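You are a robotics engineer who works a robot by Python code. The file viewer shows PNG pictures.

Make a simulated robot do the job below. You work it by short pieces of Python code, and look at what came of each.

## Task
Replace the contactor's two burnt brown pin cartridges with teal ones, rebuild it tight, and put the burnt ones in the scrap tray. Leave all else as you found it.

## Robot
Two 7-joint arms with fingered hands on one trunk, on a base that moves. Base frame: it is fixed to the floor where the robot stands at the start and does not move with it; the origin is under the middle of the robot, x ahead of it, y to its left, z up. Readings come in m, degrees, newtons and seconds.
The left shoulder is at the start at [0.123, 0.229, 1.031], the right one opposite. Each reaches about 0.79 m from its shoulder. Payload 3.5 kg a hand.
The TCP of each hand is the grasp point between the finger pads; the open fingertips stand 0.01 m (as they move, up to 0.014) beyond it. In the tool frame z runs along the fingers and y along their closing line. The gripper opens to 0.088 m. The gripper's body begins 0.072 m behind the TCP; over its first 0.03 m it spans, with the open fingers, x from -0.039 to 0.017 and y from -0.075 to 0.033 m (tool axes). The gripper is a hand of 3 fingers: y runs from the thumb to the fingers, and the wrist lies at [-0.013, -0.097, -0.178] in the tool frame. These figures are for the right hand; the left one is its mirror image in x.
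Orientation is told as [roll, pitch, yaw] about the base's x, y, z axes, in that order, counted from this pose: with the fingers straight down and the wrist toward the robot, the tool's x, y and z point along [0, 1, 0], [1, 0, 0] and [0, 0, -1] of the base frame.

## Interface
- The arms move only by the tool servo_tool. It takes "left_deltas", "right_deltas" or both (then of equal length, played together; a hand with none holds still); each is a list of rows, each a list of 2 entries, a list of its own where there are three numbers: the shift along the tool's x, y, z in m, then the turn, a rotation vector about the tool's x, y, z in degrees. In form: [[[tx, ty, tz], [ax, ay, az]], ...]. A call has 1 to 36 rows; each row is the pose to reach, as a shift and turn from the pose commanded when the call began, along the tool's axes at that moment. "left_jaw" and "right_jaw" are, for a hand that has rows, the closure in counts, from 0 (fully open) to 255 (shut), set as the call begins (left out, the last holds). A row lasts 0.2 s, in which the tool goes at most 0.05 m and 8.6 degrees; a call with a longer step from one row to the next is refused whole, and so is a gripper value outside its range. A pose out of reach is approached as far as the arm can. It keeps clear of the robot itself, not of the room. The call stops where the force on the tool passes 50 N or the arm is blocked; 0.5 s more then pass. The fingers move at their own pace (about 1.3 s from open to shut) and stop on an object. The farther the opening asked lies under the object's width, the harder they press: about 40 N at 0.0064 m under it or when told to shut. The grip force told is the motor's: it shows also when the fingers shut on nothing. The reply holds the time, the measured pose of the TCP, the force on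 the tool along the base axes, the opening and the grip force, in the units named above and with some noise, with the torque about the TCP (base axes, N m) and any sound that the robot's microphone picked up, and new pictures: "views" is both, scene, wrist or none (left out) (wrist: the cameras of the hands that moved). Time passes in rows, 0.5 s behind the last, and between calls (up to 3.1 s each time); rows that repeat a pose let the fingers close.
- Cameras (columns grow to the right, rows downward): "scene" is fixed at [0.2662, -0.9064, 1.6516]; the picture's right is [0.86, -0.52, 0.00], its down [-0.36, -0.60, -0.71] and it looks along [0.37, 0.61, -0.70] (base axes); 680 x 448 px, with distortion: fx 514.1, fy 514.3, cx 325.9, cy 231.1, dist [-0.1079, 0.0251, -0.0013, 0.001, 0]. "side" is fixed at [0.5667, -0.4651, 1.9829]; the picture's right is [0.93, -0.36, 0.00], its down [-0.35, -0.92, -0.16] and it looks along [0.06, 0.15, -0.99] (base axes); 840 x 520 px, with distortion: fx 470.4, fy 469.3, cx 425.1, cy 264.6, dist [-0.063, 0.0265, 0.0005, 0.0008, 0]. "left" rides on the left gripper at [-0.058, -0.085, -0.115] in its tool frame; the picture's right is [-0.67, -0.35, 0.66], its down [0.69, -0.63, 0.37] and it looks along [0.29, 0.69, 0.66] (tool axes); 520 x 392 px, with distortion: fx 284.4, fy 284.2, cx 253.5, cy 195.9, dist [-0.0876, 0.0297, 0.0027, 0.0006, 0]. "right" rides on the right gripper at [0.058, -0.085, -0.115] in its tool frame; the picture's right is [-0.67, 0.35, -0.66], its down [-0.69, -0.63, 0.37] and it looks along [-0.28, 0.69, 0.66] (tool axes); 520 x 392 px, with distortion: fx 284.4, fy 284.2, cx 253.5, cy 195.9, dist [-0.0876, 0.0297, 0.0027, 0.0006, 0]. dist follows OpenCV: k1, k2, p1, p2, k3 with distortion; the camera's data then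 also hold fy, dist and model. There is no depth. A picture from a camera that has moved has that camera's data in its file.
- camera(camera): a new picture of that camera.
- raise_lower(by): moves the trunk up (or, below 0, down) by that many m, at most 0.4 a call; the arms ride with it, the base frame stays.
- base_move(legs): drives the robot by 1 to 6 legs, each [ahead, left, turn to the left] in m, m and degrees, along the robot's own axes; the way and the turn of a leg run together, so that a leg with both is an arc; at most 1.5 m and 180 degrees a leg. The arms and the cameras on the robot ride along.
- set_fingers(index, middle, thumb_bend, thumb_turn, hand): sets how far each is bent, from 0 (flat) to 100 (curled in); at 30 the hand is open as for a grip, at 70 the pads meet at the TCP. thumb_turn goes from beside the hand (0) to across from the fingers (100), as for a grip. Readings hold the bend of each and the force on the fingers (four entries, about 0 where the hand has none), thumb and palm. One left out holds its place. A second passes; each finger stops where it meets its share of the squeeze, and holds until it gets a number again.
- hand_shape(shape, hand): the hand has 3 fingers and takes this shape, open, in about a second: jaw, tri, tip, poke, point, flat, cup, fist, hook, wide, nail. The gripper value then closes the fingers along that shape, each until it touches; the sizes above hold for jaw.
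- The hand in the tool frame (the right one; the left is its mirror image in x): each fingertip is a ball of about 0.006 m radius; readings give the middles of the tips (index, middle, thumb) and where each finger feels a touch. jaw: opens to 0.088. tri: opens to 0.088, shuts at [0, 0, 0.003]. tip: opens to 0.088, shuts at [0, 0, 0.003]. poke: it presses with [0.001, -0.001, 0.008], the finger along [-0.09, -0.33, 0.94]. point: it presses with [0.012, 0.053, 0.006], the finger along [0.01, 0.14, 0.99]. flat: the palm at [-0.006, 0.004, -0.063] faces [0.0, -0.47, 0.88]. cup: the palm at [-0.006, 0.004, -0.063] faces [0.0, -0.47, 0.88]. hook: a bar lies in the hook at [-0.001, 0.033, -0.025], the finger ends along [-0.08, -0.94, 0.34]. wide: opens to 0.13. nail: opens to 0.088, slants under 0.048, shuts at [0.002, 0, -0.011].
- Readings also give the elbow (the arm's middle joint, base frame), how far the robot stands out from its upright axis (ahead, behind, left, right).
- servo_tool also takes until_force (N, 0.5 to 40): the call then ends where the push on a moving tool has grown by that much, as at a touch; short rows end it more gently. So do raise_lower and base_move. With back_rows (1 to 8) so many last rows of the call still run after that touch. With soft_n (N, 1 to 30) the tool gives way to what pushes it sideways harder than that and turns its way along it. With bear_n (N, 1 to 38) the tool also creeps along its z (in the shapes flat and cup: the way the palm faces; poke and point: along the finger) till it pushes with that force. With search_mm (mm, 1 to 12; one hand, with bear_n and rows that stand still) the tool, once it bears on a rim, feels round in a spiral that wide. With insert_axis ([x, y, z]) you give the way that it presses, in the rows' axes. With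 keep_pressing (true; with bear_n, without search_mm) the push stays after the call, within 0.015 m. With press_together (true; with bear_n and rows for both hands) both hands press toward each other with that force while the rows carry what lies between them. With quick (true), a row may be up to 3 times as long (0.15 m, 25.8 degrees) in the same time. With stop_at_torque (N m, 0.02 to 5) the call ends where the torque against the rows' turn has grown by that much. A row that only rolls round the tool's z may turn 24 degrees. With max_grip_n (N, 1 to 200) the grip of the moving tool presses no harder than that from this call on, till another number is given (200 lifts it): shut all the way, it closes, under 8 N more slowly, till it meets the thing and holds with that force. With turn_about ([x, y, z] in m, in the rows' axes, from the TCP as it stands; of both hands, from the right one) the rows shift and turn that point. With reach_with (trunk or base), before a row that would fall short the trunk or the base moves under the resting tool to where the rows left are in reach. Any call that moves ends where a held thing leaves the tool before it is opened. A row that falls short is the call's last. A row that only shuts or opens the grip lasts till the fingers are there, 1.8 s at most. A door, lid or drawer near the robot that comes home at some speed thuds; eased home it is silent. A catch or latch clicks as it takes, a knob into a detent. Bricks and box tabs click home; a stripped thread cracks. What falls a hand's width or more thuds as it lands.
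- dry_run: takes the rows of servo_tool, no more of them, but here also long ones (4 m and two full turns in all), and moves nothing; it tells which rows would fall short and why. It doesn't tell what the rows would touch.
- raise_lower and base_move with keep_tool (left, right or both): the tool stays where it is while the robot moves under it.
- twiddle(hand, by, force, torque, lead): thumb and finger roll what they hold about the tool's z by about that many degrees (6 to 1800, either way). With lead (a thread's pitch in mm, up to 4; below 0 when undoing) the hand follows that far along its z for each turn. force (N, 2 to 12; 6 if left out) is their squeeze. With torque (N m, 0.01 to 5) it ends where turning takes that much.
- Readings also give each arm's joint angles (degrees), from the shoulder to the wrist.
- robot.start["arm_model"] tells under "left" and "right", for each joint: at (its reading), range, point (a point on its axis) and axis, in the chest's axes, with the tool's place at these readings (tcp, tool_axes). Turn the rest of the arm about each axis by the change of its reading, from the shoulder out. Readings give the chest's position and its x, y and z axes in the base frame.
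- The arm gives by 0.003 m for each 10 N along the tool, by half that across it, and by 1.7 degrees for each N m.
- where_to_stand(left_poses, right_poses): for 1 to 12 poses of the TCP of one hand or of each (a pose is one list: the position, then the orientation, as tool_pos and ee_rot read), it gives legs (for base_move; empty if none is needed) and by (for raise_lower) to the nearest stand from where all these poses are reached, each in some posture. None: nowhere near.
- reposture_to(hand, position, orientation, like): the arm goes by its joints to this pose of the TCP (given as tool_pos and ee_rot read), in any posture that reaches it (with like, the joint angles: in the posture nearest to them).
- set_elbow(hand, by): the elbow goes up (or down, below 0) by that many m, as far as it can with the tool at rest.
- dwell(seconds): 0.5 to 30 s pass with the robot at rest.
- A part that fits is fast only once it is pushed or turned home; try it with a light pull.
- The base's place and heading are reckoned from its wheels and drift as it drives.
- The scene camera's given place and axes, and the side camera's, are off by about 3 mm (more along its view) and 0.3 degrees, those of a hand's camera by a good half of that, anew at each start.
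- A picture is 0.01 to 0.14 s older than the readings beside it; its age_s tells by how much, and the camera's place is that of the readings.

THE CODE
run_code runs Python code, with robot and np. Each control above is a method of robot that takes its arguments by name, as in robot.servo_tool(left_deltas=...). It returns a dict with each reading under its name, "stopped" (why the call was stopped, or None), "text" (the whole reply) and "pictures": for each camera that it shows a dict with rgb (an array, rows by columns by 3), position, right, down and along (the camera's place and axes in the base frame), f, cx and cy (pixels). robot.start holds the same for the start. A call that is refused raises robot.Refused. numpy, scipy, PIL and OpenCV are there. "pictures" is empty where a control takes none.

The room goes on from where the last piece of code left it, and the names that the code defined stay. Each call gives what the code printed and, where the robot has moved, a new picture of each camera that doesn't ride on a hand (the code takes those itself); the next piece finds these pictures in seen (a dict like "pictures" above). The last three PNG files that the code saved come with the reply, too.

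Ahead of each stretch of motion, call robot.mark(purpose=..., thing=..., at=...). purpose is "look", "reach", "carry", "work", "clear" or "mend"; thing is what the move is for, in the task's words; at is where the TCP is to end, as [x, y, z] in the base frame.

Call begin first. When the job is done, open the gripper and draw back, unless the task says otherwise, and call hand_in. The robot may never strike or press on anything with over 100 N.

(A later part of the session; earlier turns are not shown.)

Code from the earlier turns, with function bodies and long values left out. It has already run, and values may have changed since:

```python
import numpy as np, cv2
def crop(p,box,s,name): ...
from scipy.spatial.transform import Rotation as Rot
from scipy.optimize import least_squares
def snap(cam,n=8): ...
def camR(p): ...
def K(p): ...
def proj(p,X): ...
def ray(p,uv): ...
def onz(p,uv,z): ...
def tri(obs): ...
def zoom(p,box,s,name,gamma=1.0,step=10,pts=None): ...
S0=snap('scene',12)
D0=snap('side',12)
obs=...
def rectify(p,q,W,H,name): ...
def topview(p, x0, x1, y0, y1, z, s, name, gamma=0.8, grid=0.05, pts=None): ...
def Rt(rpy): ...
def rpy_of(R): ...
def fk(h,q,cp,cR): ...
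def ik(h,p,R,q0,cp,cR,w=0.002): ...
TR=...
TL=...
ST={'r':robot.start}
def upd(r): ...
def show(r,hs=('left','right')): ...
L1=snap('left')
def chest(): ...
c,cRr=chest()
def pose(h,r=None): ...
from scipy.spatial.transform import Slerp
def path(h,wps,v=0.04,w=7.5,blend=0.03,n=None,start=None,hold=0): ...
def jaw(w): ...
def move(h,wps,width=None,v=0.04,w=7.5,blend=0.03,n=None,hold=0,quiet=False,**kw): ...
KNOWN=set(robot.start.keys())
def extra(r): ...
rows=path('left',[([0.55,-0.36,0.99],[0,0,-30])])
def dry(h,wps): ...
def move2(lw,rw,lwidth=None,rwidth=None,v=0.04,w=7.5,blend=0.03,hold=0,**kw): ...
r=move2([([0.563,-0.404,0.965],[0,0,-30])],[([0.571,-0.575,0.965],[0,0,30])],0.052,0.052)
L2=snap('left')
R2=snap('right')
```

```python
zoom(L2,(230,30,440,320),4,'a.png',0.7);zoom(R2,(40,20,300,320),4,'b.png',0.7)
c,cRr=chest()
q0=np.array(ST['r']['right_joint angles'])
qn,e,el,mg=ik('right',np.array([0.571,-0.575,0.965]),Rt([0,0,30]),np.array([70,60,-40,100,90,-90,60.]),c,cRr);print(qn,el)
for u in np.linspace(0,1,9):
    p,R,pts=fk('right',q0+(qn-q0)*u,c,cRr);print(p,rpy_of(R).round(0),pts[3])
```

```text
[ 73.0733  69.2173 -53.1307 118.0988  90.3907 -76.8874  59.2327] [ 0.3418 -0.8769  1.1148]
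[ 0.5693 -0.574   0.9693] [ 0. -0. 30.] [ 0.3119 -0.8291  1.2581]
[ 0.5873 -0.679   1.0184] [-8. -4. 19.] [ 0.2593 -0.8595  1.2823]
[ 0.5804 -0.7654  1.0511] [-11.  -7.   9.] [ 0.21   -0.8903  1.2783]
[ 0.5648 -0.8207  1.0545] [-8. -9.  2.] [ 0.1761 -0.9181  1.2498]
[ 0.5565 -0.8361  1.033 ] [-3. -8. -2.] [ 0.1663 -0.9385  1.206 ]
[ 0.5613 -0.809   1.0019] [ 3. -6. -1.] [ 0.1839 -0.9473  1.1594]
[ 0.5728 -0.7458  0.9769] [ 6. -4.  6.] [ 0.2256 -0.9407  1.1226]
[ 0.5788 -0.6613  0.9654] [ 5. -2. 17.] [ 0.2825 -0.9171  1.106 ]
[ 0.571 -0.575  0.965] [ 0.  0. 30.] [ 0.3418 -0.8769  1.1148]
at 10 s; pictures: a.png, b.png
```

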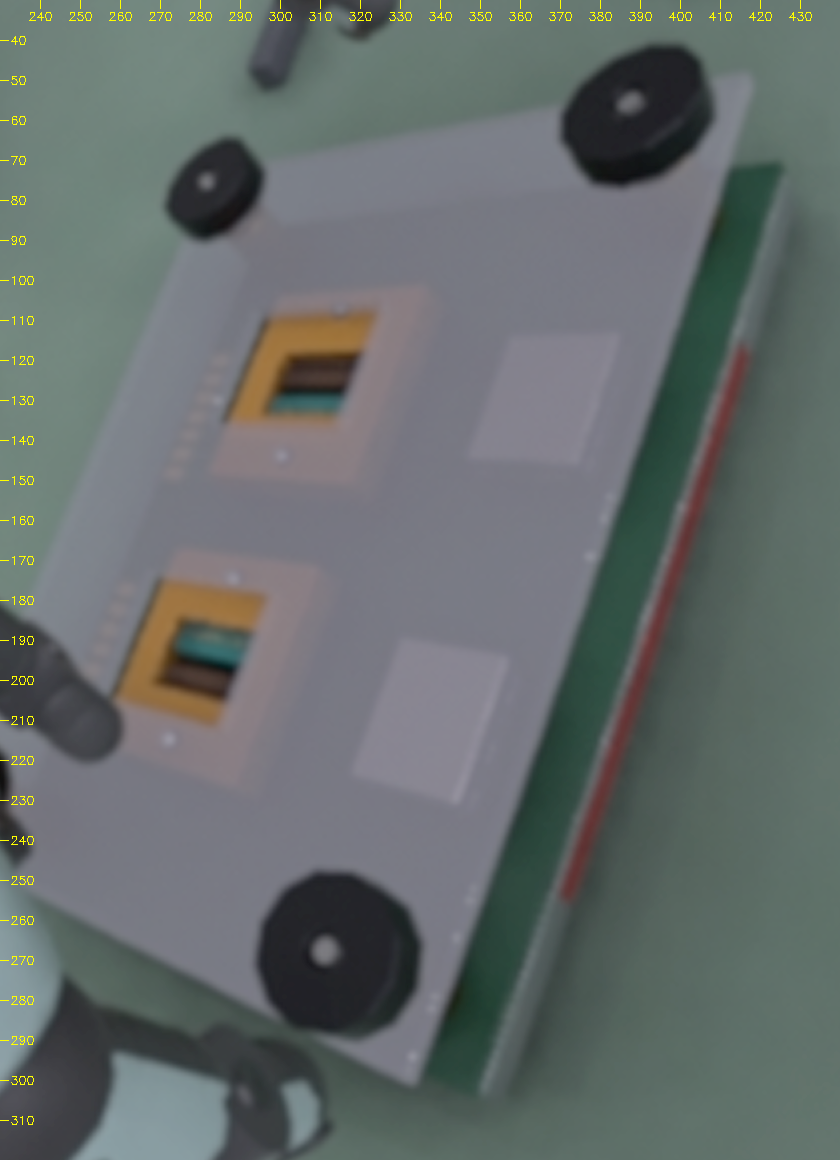

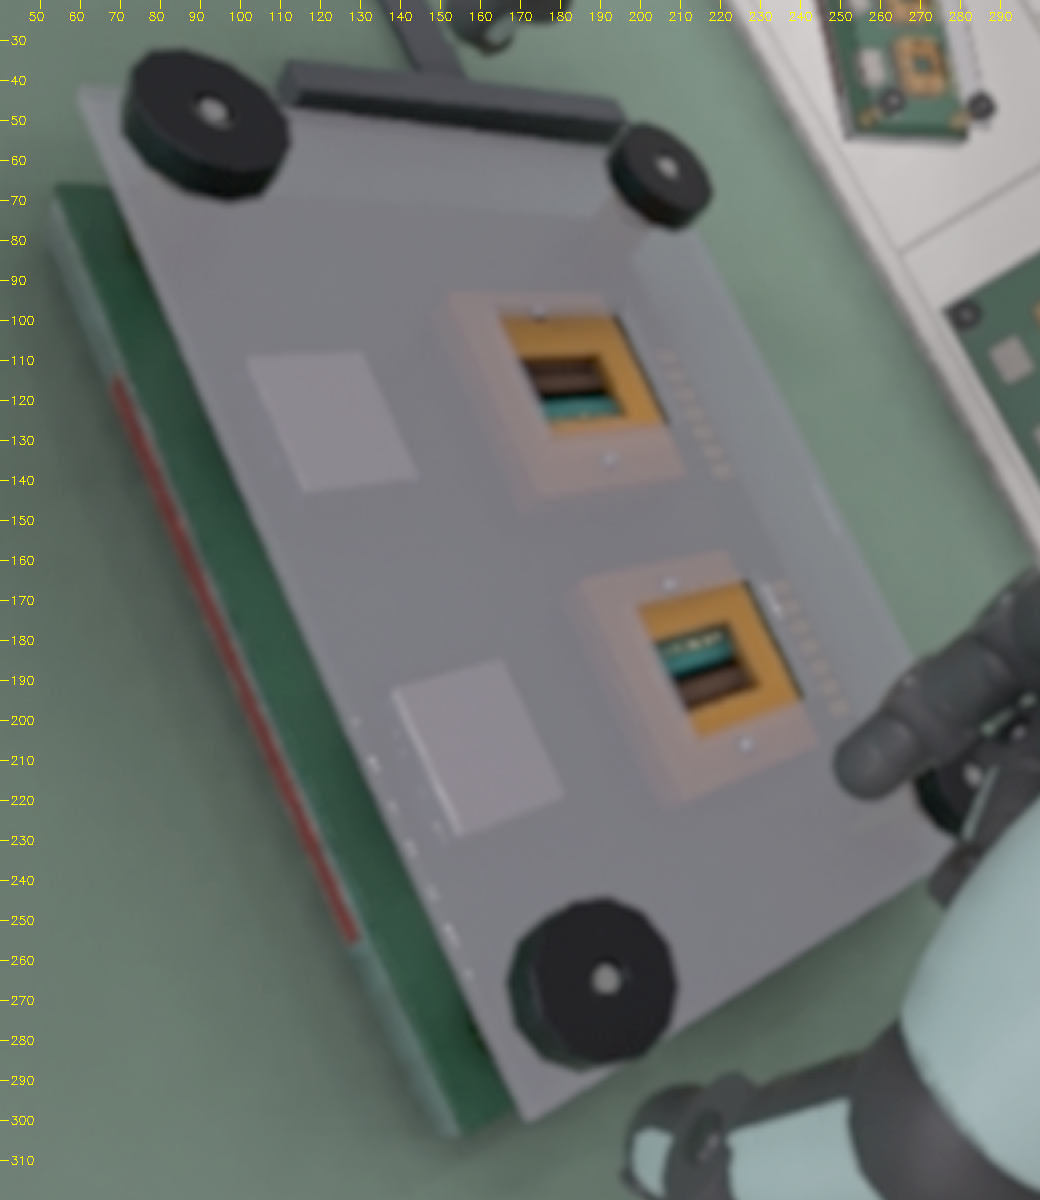

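```python
F={'A':((311.3,267.5),(93.2,47.7)),'D':((387.5,55.6),(191.5,264.6)),'C':((281.7,75.3),(283.2,213.8)),
'd1':((272,214.8),(174.8,98)),'d2':((288.2,174.6),(192.5,135)),'d3':((300.3,143.7),(207.6,165.8)),'d4':((314.7,107.5),(226.5,206)),
'brdA':((349.5,304),(53.5,66.5)),'brdD':((426,70.5),(156.5,303.5)),'covA':((333.8,302),(59.3,41.8)),'covD':((418.5,48),(172,300.7)),
'w1fr':((269.5,174.5),(207.5,126.5)),'w1nr':((297,178.5),(178.5,129.5)),'w1nl':((284.5,211.5),(164.5,98.3)),'w1fl':((258,203),(195,98.5)),
'w2fr':((297,109.5),(241,194.5)),'w2nr':((324.5,107.3),(214.5,204.5)),'w2nl':((314.5,135.5),(199.3,171.5)),'w2fl':((286,135.5),(227,165)),
'sh1nl':((344.5,231),(101.5,109)),'sh2nr':((385,113.3),(154.5,229)),'redL':((371.7,255),(69.3,114.5)),'redR':((416,116),(128.3,255)),
'o1nl':((289,226),(152,93)),'o2nr':((337.5,101.5),(209,220))}
X2={}
for k,(a,b) in F.items():
    X,e=tri([(L2,a),(R2,b)]);X2[k]=X;print(k,X,e)
print('B',onz(R2,(206.8,61.7),X2['A'][2]))
for h,p in(('left',L2),('right',R2)):
    pp,RR=pose(h);t=np.array(ST['r'][h+'_fingertips']);print(h,proj(p,pp+t@RR.T), RR.T@(p['position']-pp))
zoom(L2,(225,185,325,335),7,'a.png',0.6,pts=proj(L2,pose('left')[0]+np.array(ST['r']['left_fingertips'])@pose('left')[1].T))
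zoom(R2,(185,185,285,335),7,'b.png',0.6,pts=proj(R2,pose('right')[0]+np.array(ST['r']['right_fingertips'])@pose('right')[1].T))
```

```text
A [ 0.5614 -0.4032  0.918 ] [array([-0.9, -0.4]), array([-0.9,  0.3])]
D [ 0.571  -0.5733  0.9149] [array([-1.1, -0.2]), array([-1.2,  0.6])]
C [ 0.6824 -0.5678  0.9157] [array([-1.2, -0.5]), array([-1.3,  0.6])]
d1 [ 0.633  -0.4286  0.8966] [array([-1.1, -0.4]), array([-1. ,  0.4])]
d2 [ 0.6349 -0.4684  0.8964] [array([-1.1, -0.4]), array([-1.1,  0.5])]
d3 [ 0.6367 -0.5004  0.8964] [array([-1.2, -0.4]), array([-1.2,  0.5])]
d4 [ 0.6391 -0.5405  0.8954] [array([-1. , -0.3]), array([-1. ,  0.5])]
brdA [ 0.5455 -0.3899  0.8793] [array([-1. , -0.4]), array([-1. ,  0.2])]
brdD [ 0.5563 -0.5889  0.8757] [array([-0.8, -0.1]), array([-0.8,  0.4])]
covA [ 0.5451 -0.389   0.9043] [array([-1.6, -0.7]), array([-1.6,  0.3])]
covD [ 0.5558 -0.5895  0.9012] [array([-0.5, -0.1]), array([-0.5,  0.3])]
w1fr [ 0.6522 -0.4632  0.9016] [array([-1. , -0.4]), array([-1. ,  0.5])]
w1nr [ 0.6182 -0.4649  0.9017] [array([-0.9, -0.3]), array([-0.9,  0.4])]
w1nl [ 0.6159 -0.4343  0.9029] [array([-1.4, -0.6]), array([-1.4,  0.6])]
w1fl [ 0.6493 -0.4337  0.9037] [array([-1.6, -0.7]), array([-1.5,  0.7])]
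w2fr [ 0.6561 -0.5354  0.9006] [array([-1.4, -0.6]), array([-1.5,  0.7])]
w2nr [ 0.6226 -0.5368  0.9006] [array([-0.9, -0.3]), array([-0.9,  0.4])]
w2nl [ 0.6191 -0.5066  0.9029] [array([-1.6, -0.6]), array([-1.6,  0.7])]
w2fl [ 0.6536 -0.5051  0.9021] [array([-1.5, -0.6]), array([-1.5,  0.7])]
sh1nl [ 0.5649 -0.4366  0.8901] [array([-1.1, -0.4]), array([-1. ,  0.3])]
sh2nr [ 0.5707 -0.5387  0.888 ] [array([-0.9, -0.2]), array([-0.9,  0.4])]
redL [ 0.5476 -0.4286  0.871 ] [array([-1.3, -0.5]), array([-1.3,  0.3])]
redR [ 0.5535 -0.5483  0.8696] [array([-0.3, -0.1]), array([-0.3,  0.2])]
o1nl [ 0.6102 -0.4247  0.8969] [array([-1.4, -0.6]), array([-1.4,  0.5])]
o2nr [ 0.616  -0.5469  0.8945] [array([-0.6, -0.2]), array([-0.6,  0.3])]
B [ 0.674  -0.3977  0.918 ]
left [[248.3289 212.4786]
 [198.3271 241.5751]
 [292.5079 301.2331]] [-0.0588 -0.0861 -0.114 ]
right [[255.9129 209.0477]
 [304.4778 240.5864]
 [210.3631 299.8017]] [ 0.0568 -0.0869 -0.1162]
at 10 s; pictures: a.png, b.png
```

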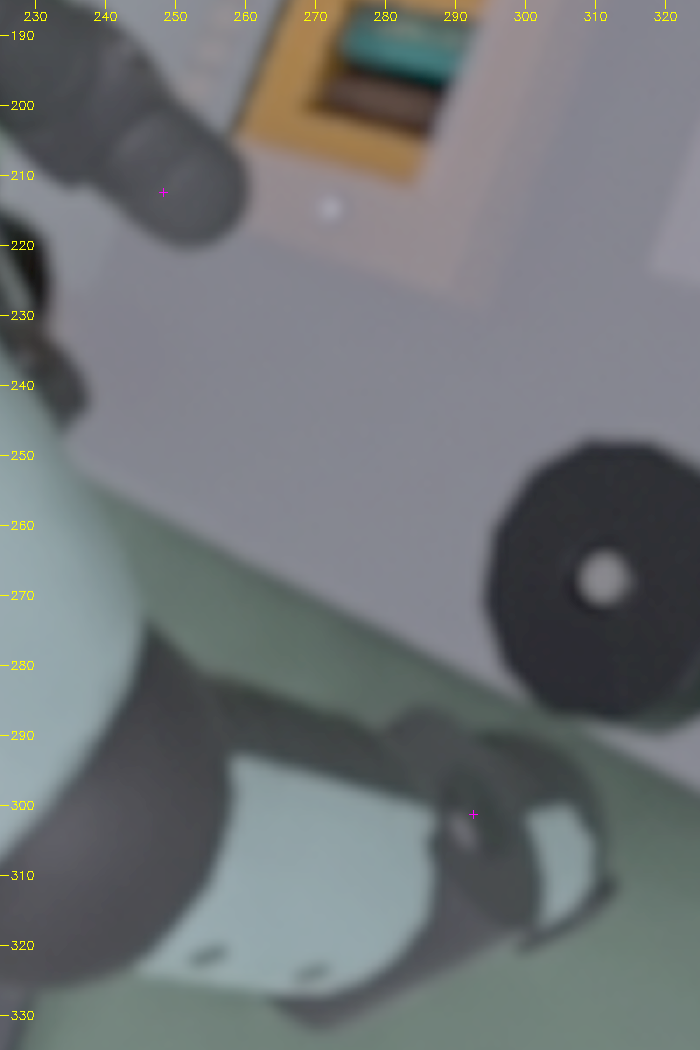

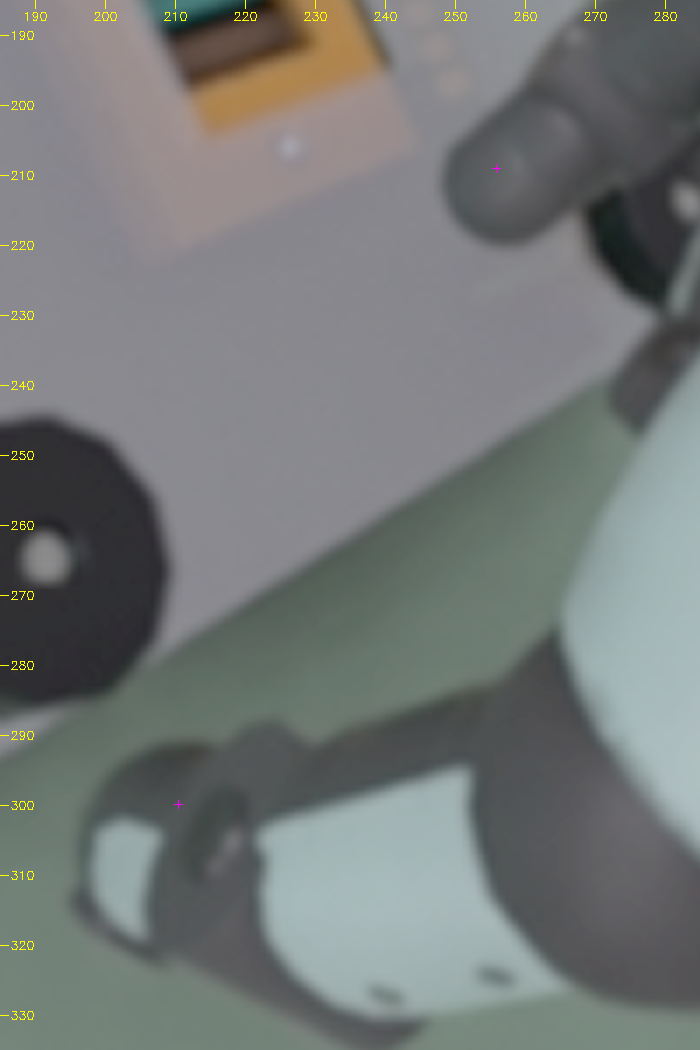

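```python
zoom(L1,(325,185,490,335),7,'a.png',0.7)
zoom(L2,(285,235,365,315),12,'b.png',0.45)
zoom(R2,(140,235,220,315),12,'c.png',0.45)
```

```text
at 10 s; pictures: a.png, b.png, c.png
```

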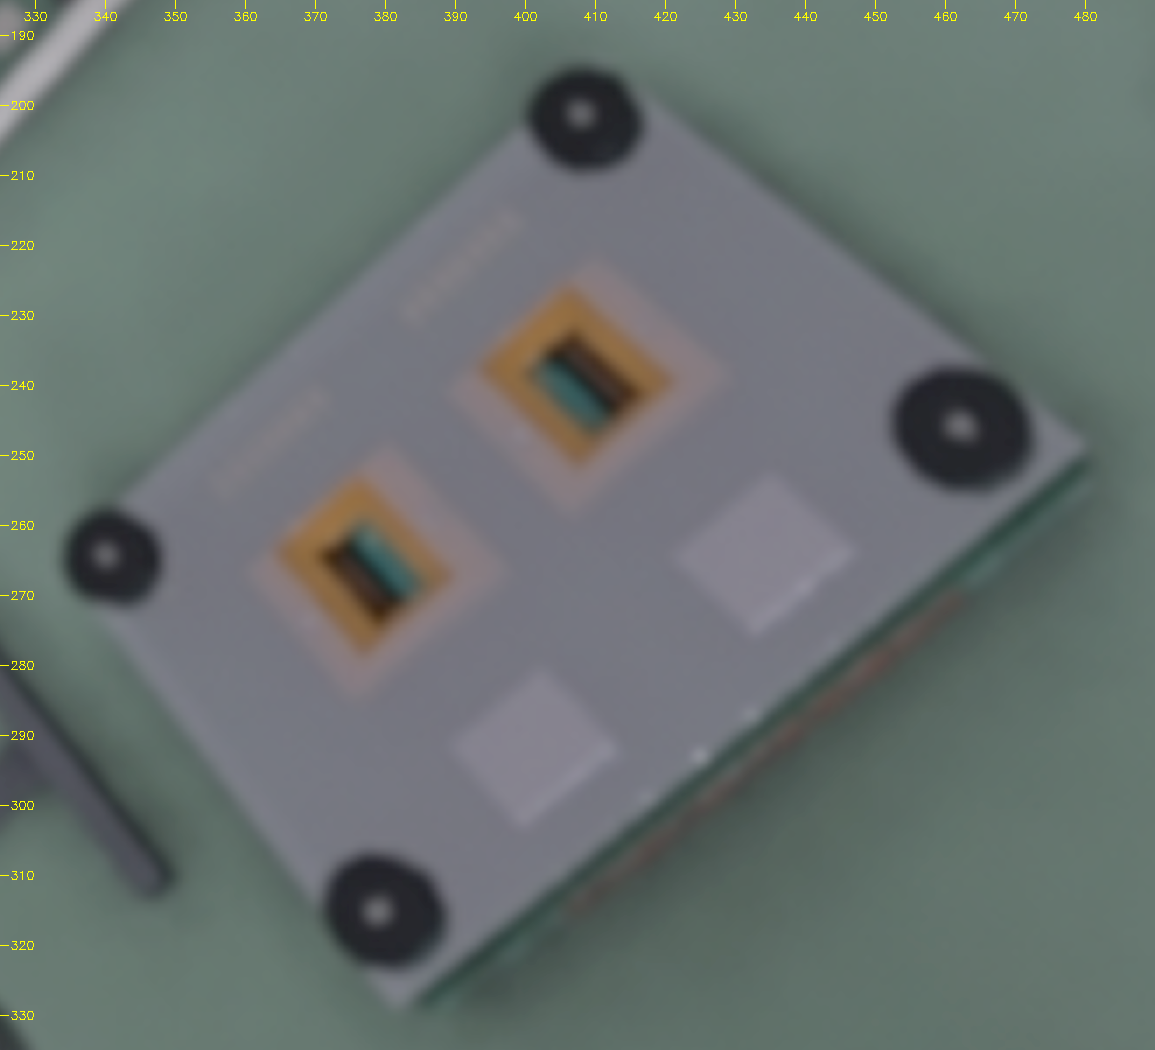

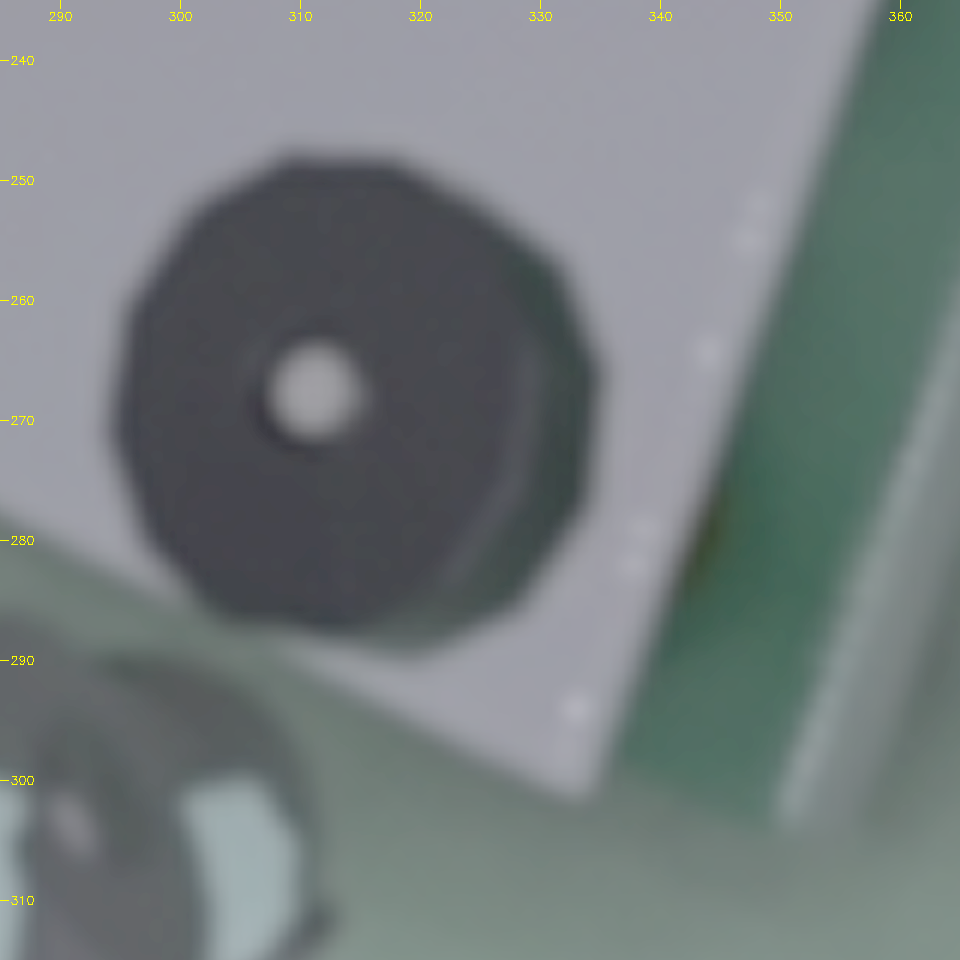

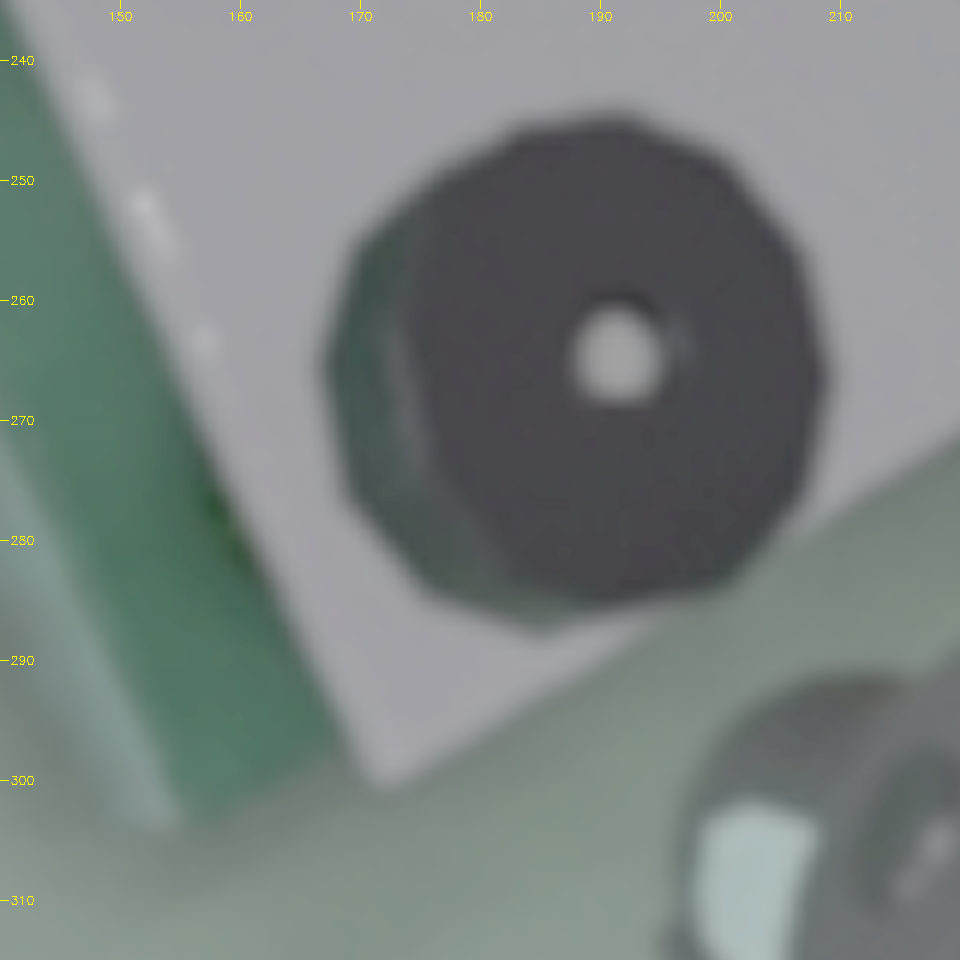

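```python
def corr(p,d):
    q=dict(p);R=camR(p);q['position']=p['position']+R.T@d[:3]
    R2_=Rot.from_rotvec(d[3:]).as_matrix().T@R
    q['right'],q['down'],q['along']=R2_;return q
def fproj(p,X):
    c=(np.atleast_2d(X)-p['position'])@np.array([p['right'],p['down'],p['along']]).T
    x=c[:,0]/c[:,2];y=c[:,1]/c[:,2];k1,k2,p1,p2,k3=p['dist'];r2=x*x+y*y;f=1+k1*r2+k2*r2*r2
    return np.stack([(x*f+2*p1*x*y+p2*(r2+2*x*x))*p['f']+p['cx'],(y*f+p1*(r2+2*y*y)+2*p2*x*y)*p['fy']+p['cy']],1)
# views: (cam, picture, {name:(u,v)}, weight)
VIEWS=[('left',L2,{k:v[0] for k,v in F.items() if k in('A','C','D','d1','d2','d3','d4','brdA','brdD')}),
('right',R2,dict({k:v[1] for k,v in F.items() if k in('A','C','D','d1','d2','d3','d4','brdA','brdD')},B=(206.8,61.7))),
('left',L1,{'A':(378.9,315.1),'B':(340.1,264.2),'C':(407.9,201.2),'D':(462.1,245.7)}),
('scene',S0,{k:obs[k][0][1] for k in 'ABCD'}),('side',D0,{k:obs[k][1][1] for k in 'ABCD'})]
TIPS=[('left',L2,pose('left')[0]+pose('left')[1]@np.array(ST['r']['left_fingertips'][0]),(251.8,211.8)),
('right',R2,pose('right')[0]+pose('right')[1]@np.array(ST['r']['right_fingertips'][0]),(257,211.2))]
CAMS=['left','right','scene','side']
def model(g):
    cx,cy,th,zs,hx,hy,zd,dx,dy1,dy2,zb,bx,by=g
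    Rz=Rot.from_euler('z',th).as_matrix()
    L={'A':(-hx,hy,zs),'B':(hx,hy,zs),'C':(hx,-hy,zs),'D':(-hx,-hy,zs),'d1':(dx,dy2,zd),'d2':(dx,dy1,zd),'d3':(dx,-dy1,zd),'d4':(dx,-dy2,zd),'brdA':(-bx,by,zb),'brdD':(-bx,-by,zb)}
    return {k:np.array([cx,cy,0])+Rz@np.array(v) for k,v in L.items()}
g0=np.array([0.622,-0.485,0.05,0.9165,0.056,0.085,0.896,0.014,0.016,0.056,0.877,0.071,0.1])
def bundle(verbose=True):
    global CAL,G,M
    nv=len(VIEWS)
    def res(x):
        g=x[:13];m=model(g);cal=x[13:37].reshape(4,6);pv=x[37:].reshape(nv,6);out=[]
        for i,(cam,p,o) in enumerate(VIEWS):
            q=corr(p,cal[CAMS.index(cam)]+pv[i]);ks=list(o)
            out.append(((fproj(q,np.array([m[k] for k in ks]))-np.array([o[k] for k in ks]))/0.3).ravel())
        for cam,p,X,uv in TIPS:
            out.append((fproj(corr(p,cal[CAMS.index(cam)]),X)[0]-uv)/1.5)
        for j in range(4):
            s=(0.0015,0.003) if j<2 else (0.006,0.006)
            out.append(cal[j]/np.repeat(s,3))
        out.append((pv/np.repeat([0.0004,0.0012],3)).ravel())
        return np.concatenate(out)
    s=least_squares(res,np.r_[g0,np.zeros(24+6*nv)],x_scale=0.001)
    G=s.x[:13];M=model(G);CAL=dict(zip(CAMS,s.x[13:37].reshape(4,6)))
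    if verbose:
        print('cost',2*s.cost,len(s.fun)-len(s.x));print(G,np.degrees(G[2]));print(CAL);print(M)
        C=np.linalg.inv(s.jac.T@s.jac);print('sd',np.sqrt(np.diag(C))[:13])
bundle()
def cc(p,cam): return corr(p,CAL[cam])
for k,(a,b) in F.items():
    X,e=tri([(cc(L2,'left'),a),(cc(R2,'right'),b)]);print(k,X,Rot.from_euler('z',-G[2]).apply(X-[G[0],G[1],0]),e)
```

```text
cost 19.133867629334073 53
[ 0.6232 -0.4844  0.0465  0.9164  0.0561  0.0854  0.896   0.0141  0.0161  0.0562  0.8773  0.0714  0.0999] 2.665181691409282
{'left': array([-0.0017,  0.0004, -0.0013, -0.0003, -0.0014, -0.0005]), 'right': array([-0.0007, -0.0007,  0.0012, -0.0005,  0.0004, -0.    ]), 'scene': array([ 0.0001,  0.0006,  0.0001,  0.0005, -0.0025, -0.0014]), 'side': array([-0.0001, -0.0017, -0.0031,  0.0014,  0.0003,  0.0002])}
{'A': array([ 0.5631, -0.4018,  0.9164]), 'B': array([ 0.6753, -0.3966,  0.9164]), 'C': array([ 0.6832, -0.5671,  0.9164]), 'D': array([ 0.571 , -0.5723,  0.9164]), 'd1': array([ 0.6346, -0.4277,  0.896 ]), 'd2': array([ 0.6364, -0.4677,  0.896 ]), 'd3': array([ 0.6379, -0.4999,  0.896 ]), 'd4': array([ 0.6398, -0.5399,  0.896 ]), 'brdA': array([ 0.5471, -0.388 ,  0.8773]), 'brdD': array([ 0.5564, -0.5876,  0.8773])}
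sd [0.001  0.0007 0.0021 0.0011 0.0002 0.0003 0.0012 0.0003 0.0002 0.0002 0.0012 0.0003 0.0004]
A [ 0.5628 -0.4018  0.9168] [-0.0564  0.0853  0.9168] [array([-0.1, -0. ]), array([-0.1,  0. ])]
D [ 0.571  -0.5723  0.9162] [-0.0562 -0.0853  0.9162] [array([-0.3, -0.1]), array([-0.3,  0.1])]
C [ 0.6828 -0.5669  0.9164] [ 0.0557 -0.0851  0.9164] [array([-0.2, -0.1]), array([-0.2,  0.1])]
d1 [ 0.6346 -0.4275  0.8959] [0.0141 0.0564 0.8959] [array([-0.1, -0.1]), array([-0.1,  0.1])]
d2 [ 0.6361 -0.4676  0.8962] [0.0137 0.0162 0.8962] [array([-0.2, -0.1]), array([-0.2,  0.1])]
d3 [ 0.6375 -0.4997  0.8965] [ 0.0136 -0.0159  0.8965] [array([-0.3, -0.1]), array([-0.3,  0.1])]
d4 [ 0.6395 -0.5397  0.8959] [ 0.0138 -0.056   0.8959] [array([-0.1, -0. ]), array([-0.1,  0. ])]
brdA [ 0.5468 -0.3883  0.8777] [-0.0718  0.0996  0.8777] [array([-0.4, -0.2]), array([-0.4,  0.1])]
brdD [ 0.5564 -0.5877  0.8773] [-0.0715 -0.1001  0.8773] [array([-0.2, -0. ]), array([-0.2,  0.1])]
covA [ 0.5465 -0.3873  0.9028] [-0.072   0.1006  0.9028] [array([-0.9, -0.4]), array([-0.9,  0.2])]
covD [ 0.5558 -0.5883  0.9029] [-0.0721 -0.1006  0.9029] [array([0.2, 0. ]), array([ 0.2, -0.1])]
w1fr [ 0.6535 -0.4623  0.9013] [0.0313 0.0207 0.9013] [array([-0.1, -0. ]), array([-0.1,  0. ])]
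w1nr [ 0.6193 -0.4641  0.9015] [-0.0029  0.0205  0.9015] [array([0., 0.]), array([ 0., -0.])]
w1nl [ 0.6173 -0.4332  0.9023] [-0.0035  0.0514  0.9023] [array([-0.5, -0.2]), array([-0.5,  0.2])]
w1fl [ 0.6509 -0.4326  0.9031] [0.0301 0.0505 0.9031] [array([-0.6, -0.3]), array([-0.6,  0.3])]
w2fr [ 0.6566 -0.5346  0.901 ] [ 0.0311 -0.0517  0.901 ] [array([-0.5, -0.2]), array([-0.5,  0.3])]
w2nr [ 0.6231 -0.5361  0.9012] [-0.0025 -0.0516  0.9012] [array([0., 0.]), array([ 0., -0.])]
w2nl [ 0.6198 -0.5059  0.9031] [-0.0043 -0.0213  0.9031] [array([-0.7, -0.2]), array([-0.7,  0.3])]
w2fl [ 0.6545 -0.5043  0.9022] [ 0.0304 -0.0213  0.9022] [array([-0.5, -0.2]), array([-0.6,  0.3])]
sh1nl [ 0.566  -0.4356  0.8894] [-0.0548  0.0514  0.8894] [array([-0.4, -0.1]), array([-0.3,  0.1])]
sh2nr [ 0.571  -0.538   0.8888] [-0.0545 -0.0511  0.8888] [array([-0.1, -0. ]), array([-0.1,  0.1])]
redL [ 0.5487 -0.4276  0.87  ] [-0.0718  0.0603  0.87  ] [array([-0.7, -0.3]), array([-0.8,  0.2])]
redR [ 0.5538 -0.5475  0.8706] [-0.0722 -0.0598  0.8706] [array([0.3, 0. ]), array([ 0.3, -0.1])]
o1nl [ 0.6117 -0.4236  0.8961] [-0.0086  0.0613  0.8961] [array([-0.5, -0.2]), array([-0.5,  0.2])]
o2nr [ 0.6163 -0.5461  0.8952] [-0.0097 -0.0613  0.8952] [array([0.3, 0.1]), array([ 0.3, -0.1])]
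at 10 s; pictures: none, as the robot has not moved
```

```python
robot.mark(purpose='reach',thing='front thumb nuts',at=[0.563,-0.402,0.916])
r=move2([([*M['A'][:2],0.935],[0,0,-30]),([*M['A'][:2],0.916],[0,0,-30])],[([*M['D'][:2],0.935],[0,0,30]),([*M['D'][:2],0.9155],[0,0,30])],0.042,0.042,v=0.015,blend=0.01)
print(r['left_fingertips'],r['right_fingertips'],r['chest position'],r['left_finger forces'],r['right_finger forces'])
L3=snap('left');R3=snap('right');st3=r
def tipsW(h,r=None):
    r=r or ST['r'];p,R=pose(h,r);return p+np.array(r[h+'_fingertips'])@R.T
print(tipsW('left'),tipsW('right'))
zoom(L3,(200,0,480,330),3,'a.png',0.7,step=20,pts=proj(cc(L3,'left'),list(M.values())));zoom(R3,(30,0,310,330),3,'b.png',0.7,step=20,pts=proj(cc(R3,'right'),list(M.values())))
```

```text
t 11.1 stopped: None
  left [0.5618, -0.4016, 0.9309] [-0.2, 0.0, -29.9] F [0.8, 0.5, 0.3] T [0.0, 0.03, 0.02] w 0.0362 g 0.0 q [99.7, 49.1, -86.6, 112.8, 76.8, -67.8, 87.2]
  right [0.5712, -0.575, 0.9368] [0.0, -0.2, 30.0] F [0.3, -0.2, -0.5] T [-0.03, 0.01, 0.03] w 0.041 g 0.0 q [-67.4, 146.4, 71.5, 109.4, 86.3, -39.8, 55.8]
   >> right hand out of reach, approached as far as the arm can: row 3 (row 3: joint 1, 2 at its end (1 is at the shoulder); short by 0.007 m and 0.0 degrees)
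   >> left joints allow a turn about the tool's z of: [130.0, -100.0]
   >> right joints allow a turn about the tool's z of: [0.0, 0.0]
[[0.0007, 0.0228, 0.0021], [0.0061, -0.0034, -0.0406], [0.0001, -0.0228, 0.0015]] [[0.0007, 0.0273, 0.0032], [-0.0083, -0.0032, -0.04], [0.0003, -0.0278, 0.0021]] [0.0838, -0.4127, 1.1244] [0.0, 0.1, 0.1, 0.1, 0.1, 0.0] [0.0, 0.0, 0.0, 0.1, 0.0, 0.0]
[[ 0.5819 -0.4124  0.9288]
 [ 0.562  -0.3945  0.9715]
 [ 0.5421 -0.3902  0.9294]] [[ 0.5945 -0.5607  0.9337]
 [ 0.5725 -0.5839  0.9768]
 [ 0.547  -0.5886  0.9346]]
at 11 s; pictures: scene, side, a.png, b.png
```

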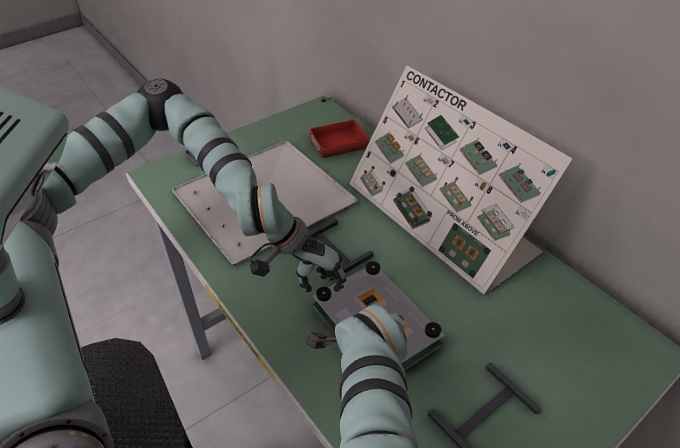

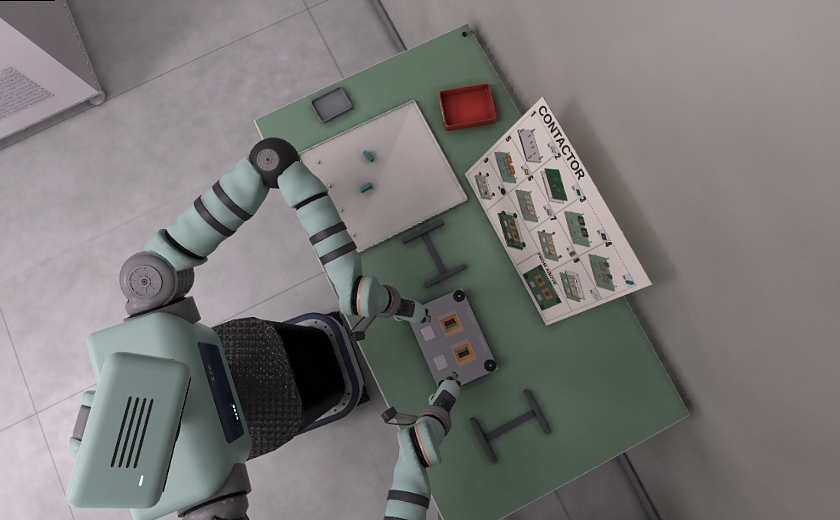

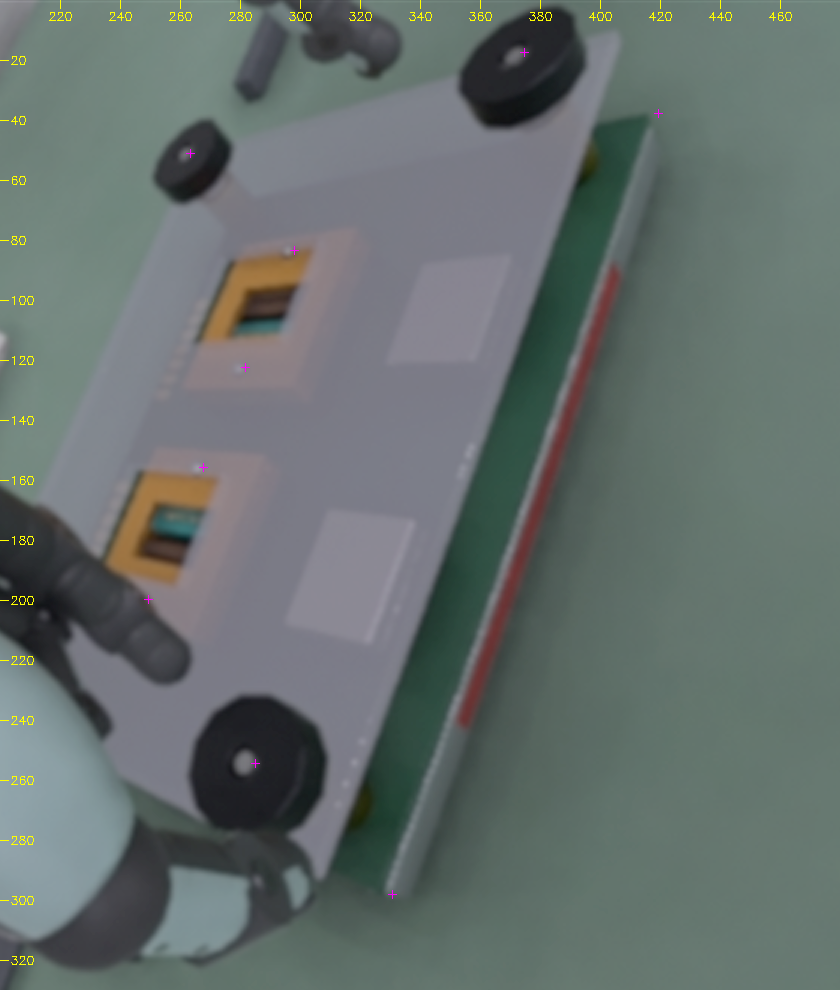

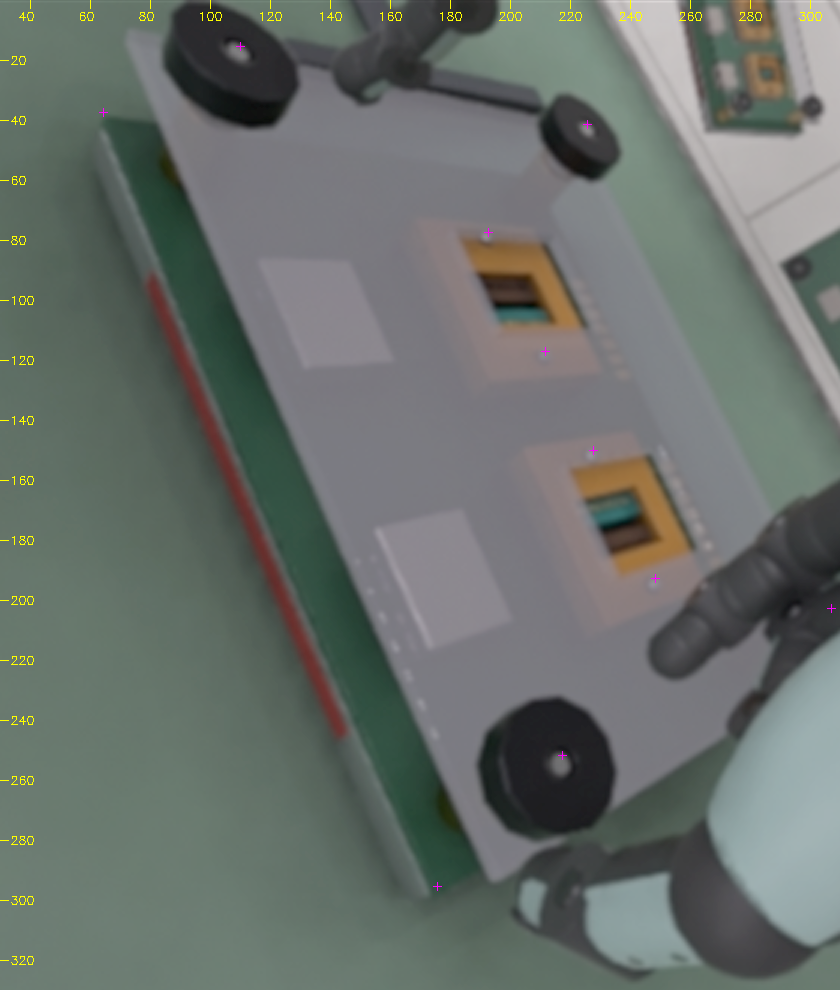

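```python
c,cRr=chest()
q0=np.array(ST['r']['right_joint angles'])
for via in ([0.55,-0.62,0.99],[0.53,-0.72,0.99]):
    q1,e,el,mg=ik('right',np.array(via),Rt([0,0,25]),np.array([-55,140,65,110,90,-40,52.]),c,cRr);print(q1,e,el)
    qn,e,el,mg=ik('right',np.array([0.571,-0.575,0.98]),Rt([0,0,30]),np.array([70,60,-40,100,90,-90,60.]),c,cRr);print(qn,el)
    for u in np.linspace(0,1,7):
        p,R,pts=fk('right',q1+(qn-q1)*u,c,cRr);print(p,rpy_of(R).round(0),pts[3])
def handpose(p,h):
    # TCP pose implied by a hand camera picture (same offset as at L2/R2)
    return None
for h,p,p2 in(('left',L3,L2),('right',R3,R2)):
    pp,RR=pose(h);print(RR.T@(p['position']-pp),RR.T@np.array(p['along']),p['age_s'],proj(cc(p,h),tipsW(h)))
```

```text
[-44.1169 139.6929  51.2828 114.8057  99.3276 -36.2337  50.3731] 2.201290970528647e-05 [ 0.2716 -0.8473  1.2843]
[ 74.7622  69.8077 -53.7114 117.2373  92.4054 -76.8812  58.4166] [ 0.339  -0.8748  1.1277]
[ 0.55 -0.62  0.99] [ 0. -0. 25.] [ 0.2716 -0.8473  1.2843]
[ 0.5598 -0.7283  1.0373] [-5. -5. 13.] [ 0.2097 -0.885   1.286 ]
[ 0.5502 -0.7955  1.048 ] [-3. -8.  3.] [ 0.1695 -0.9186  1.251 ]
[ 0.5483 -0.8061  1.0257] [ 3. -7.  0.] [ 0.1663 -0.9406  1.1964]
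[ 0.5608 -0.7592  0.9959] [ 7. -5.  4.] [ 0.2026 -0.9432  1.1449]
[ 0.5736 -0.6719  0.9798] [ 7. -3. 15.] [ 0.2673 -0.9215  1.1179]
[ 0.571 -0.575  0.98 ] [ 0.  0. 30.] [ 0.339  -0.8748  1.1277]
[-30.9721 125.1759  33.621  115.3479 113.2542 -35.6     23.8061] 1.1803565479094042e-05 [ 0.2087 -0.8964  1.2685]
[ 74.7622  69.8077 -53.7114 117.2373  92.4054 -76.8812  58.4166] [ 0.339  -0.8748  1.1277]
[ 0.53 -0.72  0.99] [-0. -0. 25.] [ 0.2087 -0.8964  1.2685]
[ 0.527  -0.7724  1.0049] [ 0. -2. 17.] [ 0.1727 -0.9206  1.2448]
[ 0.5264 -0.7899  0.9987] [ 3. -3. 11.] [ 0.161  -0.9389  1.2038]
[ 0.5356 -0.7702  0.9826] [ 7. -3. 11.] [ 0.178  -0.9465  1.159 ]
[ 0.5517 -0.7188  0.9702] [ 9. -2. 14.] [ 0.2207 -0.9394  1.1247]
[ 0.5655 -0.6483  0.9694] [ 7. -1. 22.] [ 0.2791 -0.9154  1.1124]
[ 0.571 -0.575  0.98 ] [ 0.  0. 30.] [ 0.339  -0.8748  1.1277]
[-0.0581 -0.084  -0.1151] [0.2855 0.6953 0.6596] 0.026 [[257.3666 222.0294]
 [207.4606 241.6236]
 [290.7335 285.6038]]
[ 0.0581 -0.0882 -0.1172] [-0.2853  0.6956  0.6594] 0.043 [[253.7436 214.5484]
 [306.4839 242.6303]
 [216.0286 291.1201]]
at 11 s; pictures: none, as the robot has not moved
```

```python
for h in('left','right'):
    for i in range(5):
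        r=robot.camera(camera=h);p=r['pictures'][h];print(h,p['position'],p['along'],p['age_s'])
    print('snap',(L3 if h=='left' else R3)['position'])
print(r['text'],r.keys())
print(robot.dry_run(left_deltas=[[[0,0,0],[0,0,0]]])['text'])
print(tipsW('left'))
```

```text
left [ 0.4602 -0.4097  1.0462] [ 0.7439 -0.1011 -0.6606] 0.026
left [ 0.4602 -0.4097  1.0462] [ 0.7439 -0.1011 -0.6606] 0.026
left [ 0.4602 -0.4097  1.0462] [ 0.7439 -0.1011 -0.6606] 0.026
left [ 0.4602 -0.4097  1.0462] [ 0.7439 -0.1011 -0.6606] 0.026
left [ 0.4602 -0.4097  1.0462] [ 0.7439 -0.1011 -0.6606] 0.026
snap [ 0.4602 -0.4097  1.0462]
right [ 0.4654 -0.569   1.0537] [ 0.747   0.1019 -0.657 ] 0.043
right [ 0.4654 -0.569   1.0537] [ 0.747   0.1019 -0.657 ] 0.043
right [ 0.4654 -0.569   1.0537] [ 0.747   0.1019 -0.657 ] 0.043
right [ 0.4654 -0.569   1.0537] [ 0.747   0.1019 -0.657 ] 0.043
right [ 0.4654 -0.569   1.0537] [ 0.747   0.1019 -0.657 ] 0.043
snap [ 0.4654 -0.569   1.0537]
taken dict_keys(['stopped', 'text', 'taken', 'pictures'])
every row is in reach
left fingertips at the last pose, as now bent (base frame): [[0.585, -0.414, 0.928], [0.564, -0.393, 0.971], [0.54, -0.388, 0.929]]
[[ 0.5819 -0.4124  0.9288]
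 [ 0.562  -0.3945  0.9715]
 [ 0.5421 -0.3902  0.9294]]
at 11 s; pictures: scene, side
```

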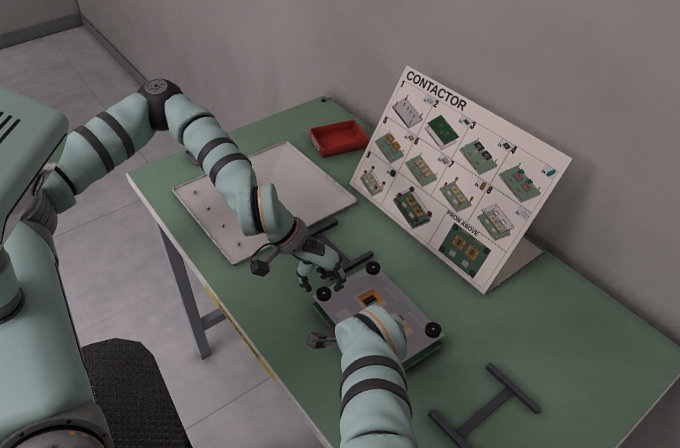

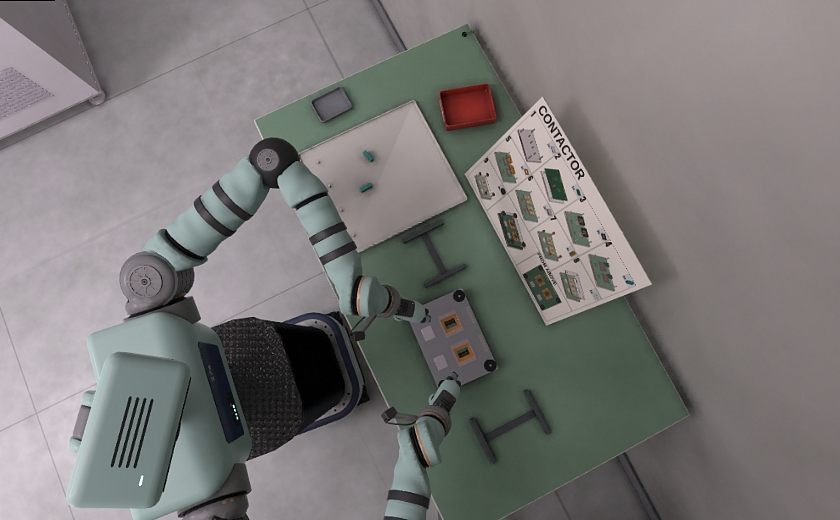

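```python
from scipy import ndimage as ndi
def blob(p,uv,r=5,frac=0.5,it=3,dark=False):
    g=p['rgb'].astype(float).mean(2)
    if dark:g=-g
    u,v=uv
    for _ in range(it):
        yy,xx=np.mgrid[int(v-r-1):int(v+r+2),int(u-r-1):int(u+r+2)]
        m=((xx-u)**2+(yy-v)**2<=r*r)&(yy>=0)&(xx>=0)&(yy<g.shape[0])&(xx<g.shape[1])
        a=g[yy[m],xx[m]];lo=np.percentile(a,25);hi=a.max();w=np.clip((a-lo)/(hi-lo)-frac*0.6,0,0.4)
        u=(w*xx[m]).sum()/w.sum();v=(w*yy[m]).sum()/w.sum()
    return (round(u,2),round(v,2))
def refine(p,o):
    out={}
    for k,uv in o.items():
        if k in 'ABCD':
            d=np.linalg.norm(p['position']-M[k]);out[k]=blob(p,uv,max(3,p['f']*0.0055/d))
        elif k[0]=='d': out[k]=blob(p,uv,3.2)
        else: out[k]=uv
        if np.hypot(*(np.array(out[k])-uv))>0.8: print('moved',k,uv,out[k]); out[k]=uv
    return out
VIEWS+=[('left',L3,{'A':(281.5,254.2),'D':(371.3,18.3),'C':(261.8,51.3),'d4':(296.3,83.5),'d3':(279.7,122.5),'d2':(266,155.7),'brdA':(329,298),'brdD':(417.5,38)}),
('right',R3,{'A':(109,16.8),'B':(225.5,43.2),'D':(216.5,254.6),'d1':(192.2,78.7),'d2':(211.7,118.7),'d3':(227,151.2),'d4':(248,194)})]
VIEWS=[(c_,p,refine(p,o)) for c_,p,o in VIEWS]
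bundle()
for c_,p,o in VIEWS:
    print(c_,{k:np.round(fproj(cc(p,c_),M[k])[0]-uv,1).tolist() for k,uv in o.items()})
```

```text
moved d4 (314.7, 107.5) (np.float64(314.53), np.float64(104.85))
moved C (283.2, 213.8) (np.float64(284.88), np.float64(215.22))
moved d1 (174.8, 98) (np.float64(174.67), np.float64(95.2))
moved d2 (192.5, 135) (np.float64(192.51), np.float64(134.13))
moved d4 (296.3, 83.5) (np.float64(295.43), np.float64(82.12))
moved d1 (192.2, 78.7) (np.float64(191.83), np.float64(77.87))
moved d2 (211.7, 118.7) (np.float64(211.37), np.float64(117.47))
cost 59.53014582448343 83
[ 0.6237 -0.4848  0.0466  0.916   0.0562  0.0855  0.896   0.0137  0.0159  0.0562  0.877   0.0719  0.0999] 2.6706829906065206
{'left': array([-0.0008,  0.0003, -0.0012,  0.0006, -0.0024, -0.0006]), 'right': array([-0.0002, -0.0014,  0.0015, -0.0018,  0.0001, -0.0005]), 'scene': array([ 0.0002,  0.0003, -0.0004,  0.0003, -0.0019, -0.0009]), 'side': array([ 0.0003, -0.0016, -0.003 ,  0.0015,  0.0008,  0.0016])}
{'A': array([ 0.5636, -0.402 ,  0.916 ]), 'B': array([ 0.6759, -0.3968,  0.916 ]), 'C': array([ 0.6839, -0.5675,  0.916 ]), 'D': array([ 0.5716, -0.5728,  0.916 ]), 'd1': array([ 0.6348, -0.428 ,  0.896 ]), 'd2': array([ 0.6367, -0.4682,  0.896 ]), 'd3': array([ 0.6382, -0.5   ,  0.896 ]), 'd4': array([ 0.64  , -0.5402,  0.896 ]), 'brdA': array([ 0.5472, -0.3883,  0.877 ]), 'brdD': array([ 0.5565, -0.5879,  0.877 ])}
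sd [0.0009 0.0006 0.002  0.0009 0.0002 0.0002 0.001  0.0002 0.0001 0.0002 0.001  0.0003 0.0003]
left {'A': [-1.2, -0.2], 'D': [-1.4, -0.1], 'C': [-0.9, 0.0], 'd1': [-0.9, -0.3], 'd2': [-0.8, -0.2], 'd3': [-0.8, 0.0], 'd4': [-0.9, -0.2], 'brdA': [-1.4, 0.1], 'brdD': [-0.9, 0.3]}
right {'A': [-0.0, 1.4], 'D': [-0.2, 1.1], 'C': [0.0, 1.0], 'd1': [-0.2, 0.7], 'd2': [-0.0, 1.1], 'd3': [-0.1, 1.0], 'd4': [0.2, 0.9], 'brdA': [-0.8, 1.0], 'brdD': [-0.7, 0.9], 'B': [-0.1, 0.9]}
left {'A': [0.2, 0.1], 'B': [0.1, 0.5], 'C': [0.1, 0.2], 'D': [-0.0, -0.2]}
scene {'A': [0.0, -0.1], 'B': [-0.2, 0.0], 'C': [-0.0, -0.0], 'D': [0.0, 0.1]}
side {'A': [-0.1, 0.0], 'B': [0.1, -0.2], 'C': [-0.0, 0.1], 'D': [0.0, -0.0]}
left {'A': [2.1, 0.2], 'D': [1.7, -0.7], 'C': [1.0, -0.1], 'd4': [0.8, -0.2], 'd3': [1.3, -0.2], 'd2': [1.3, -0.3], 'brdA': [0.8, -0.1], 'brdD': [1.0, -0.3]}
right {'A': [0.6, -1.0], 'B': [0.3, -0.9], 'D': [0.6, -1.6], 'd1': [0.4, -0.6], 'd2': [-0.1, -1.0], 'd3': [0.6, -0.9], 'd4': [0.2, -0.8]}
at 11 s; pictures: none, as the robot has not moved
```

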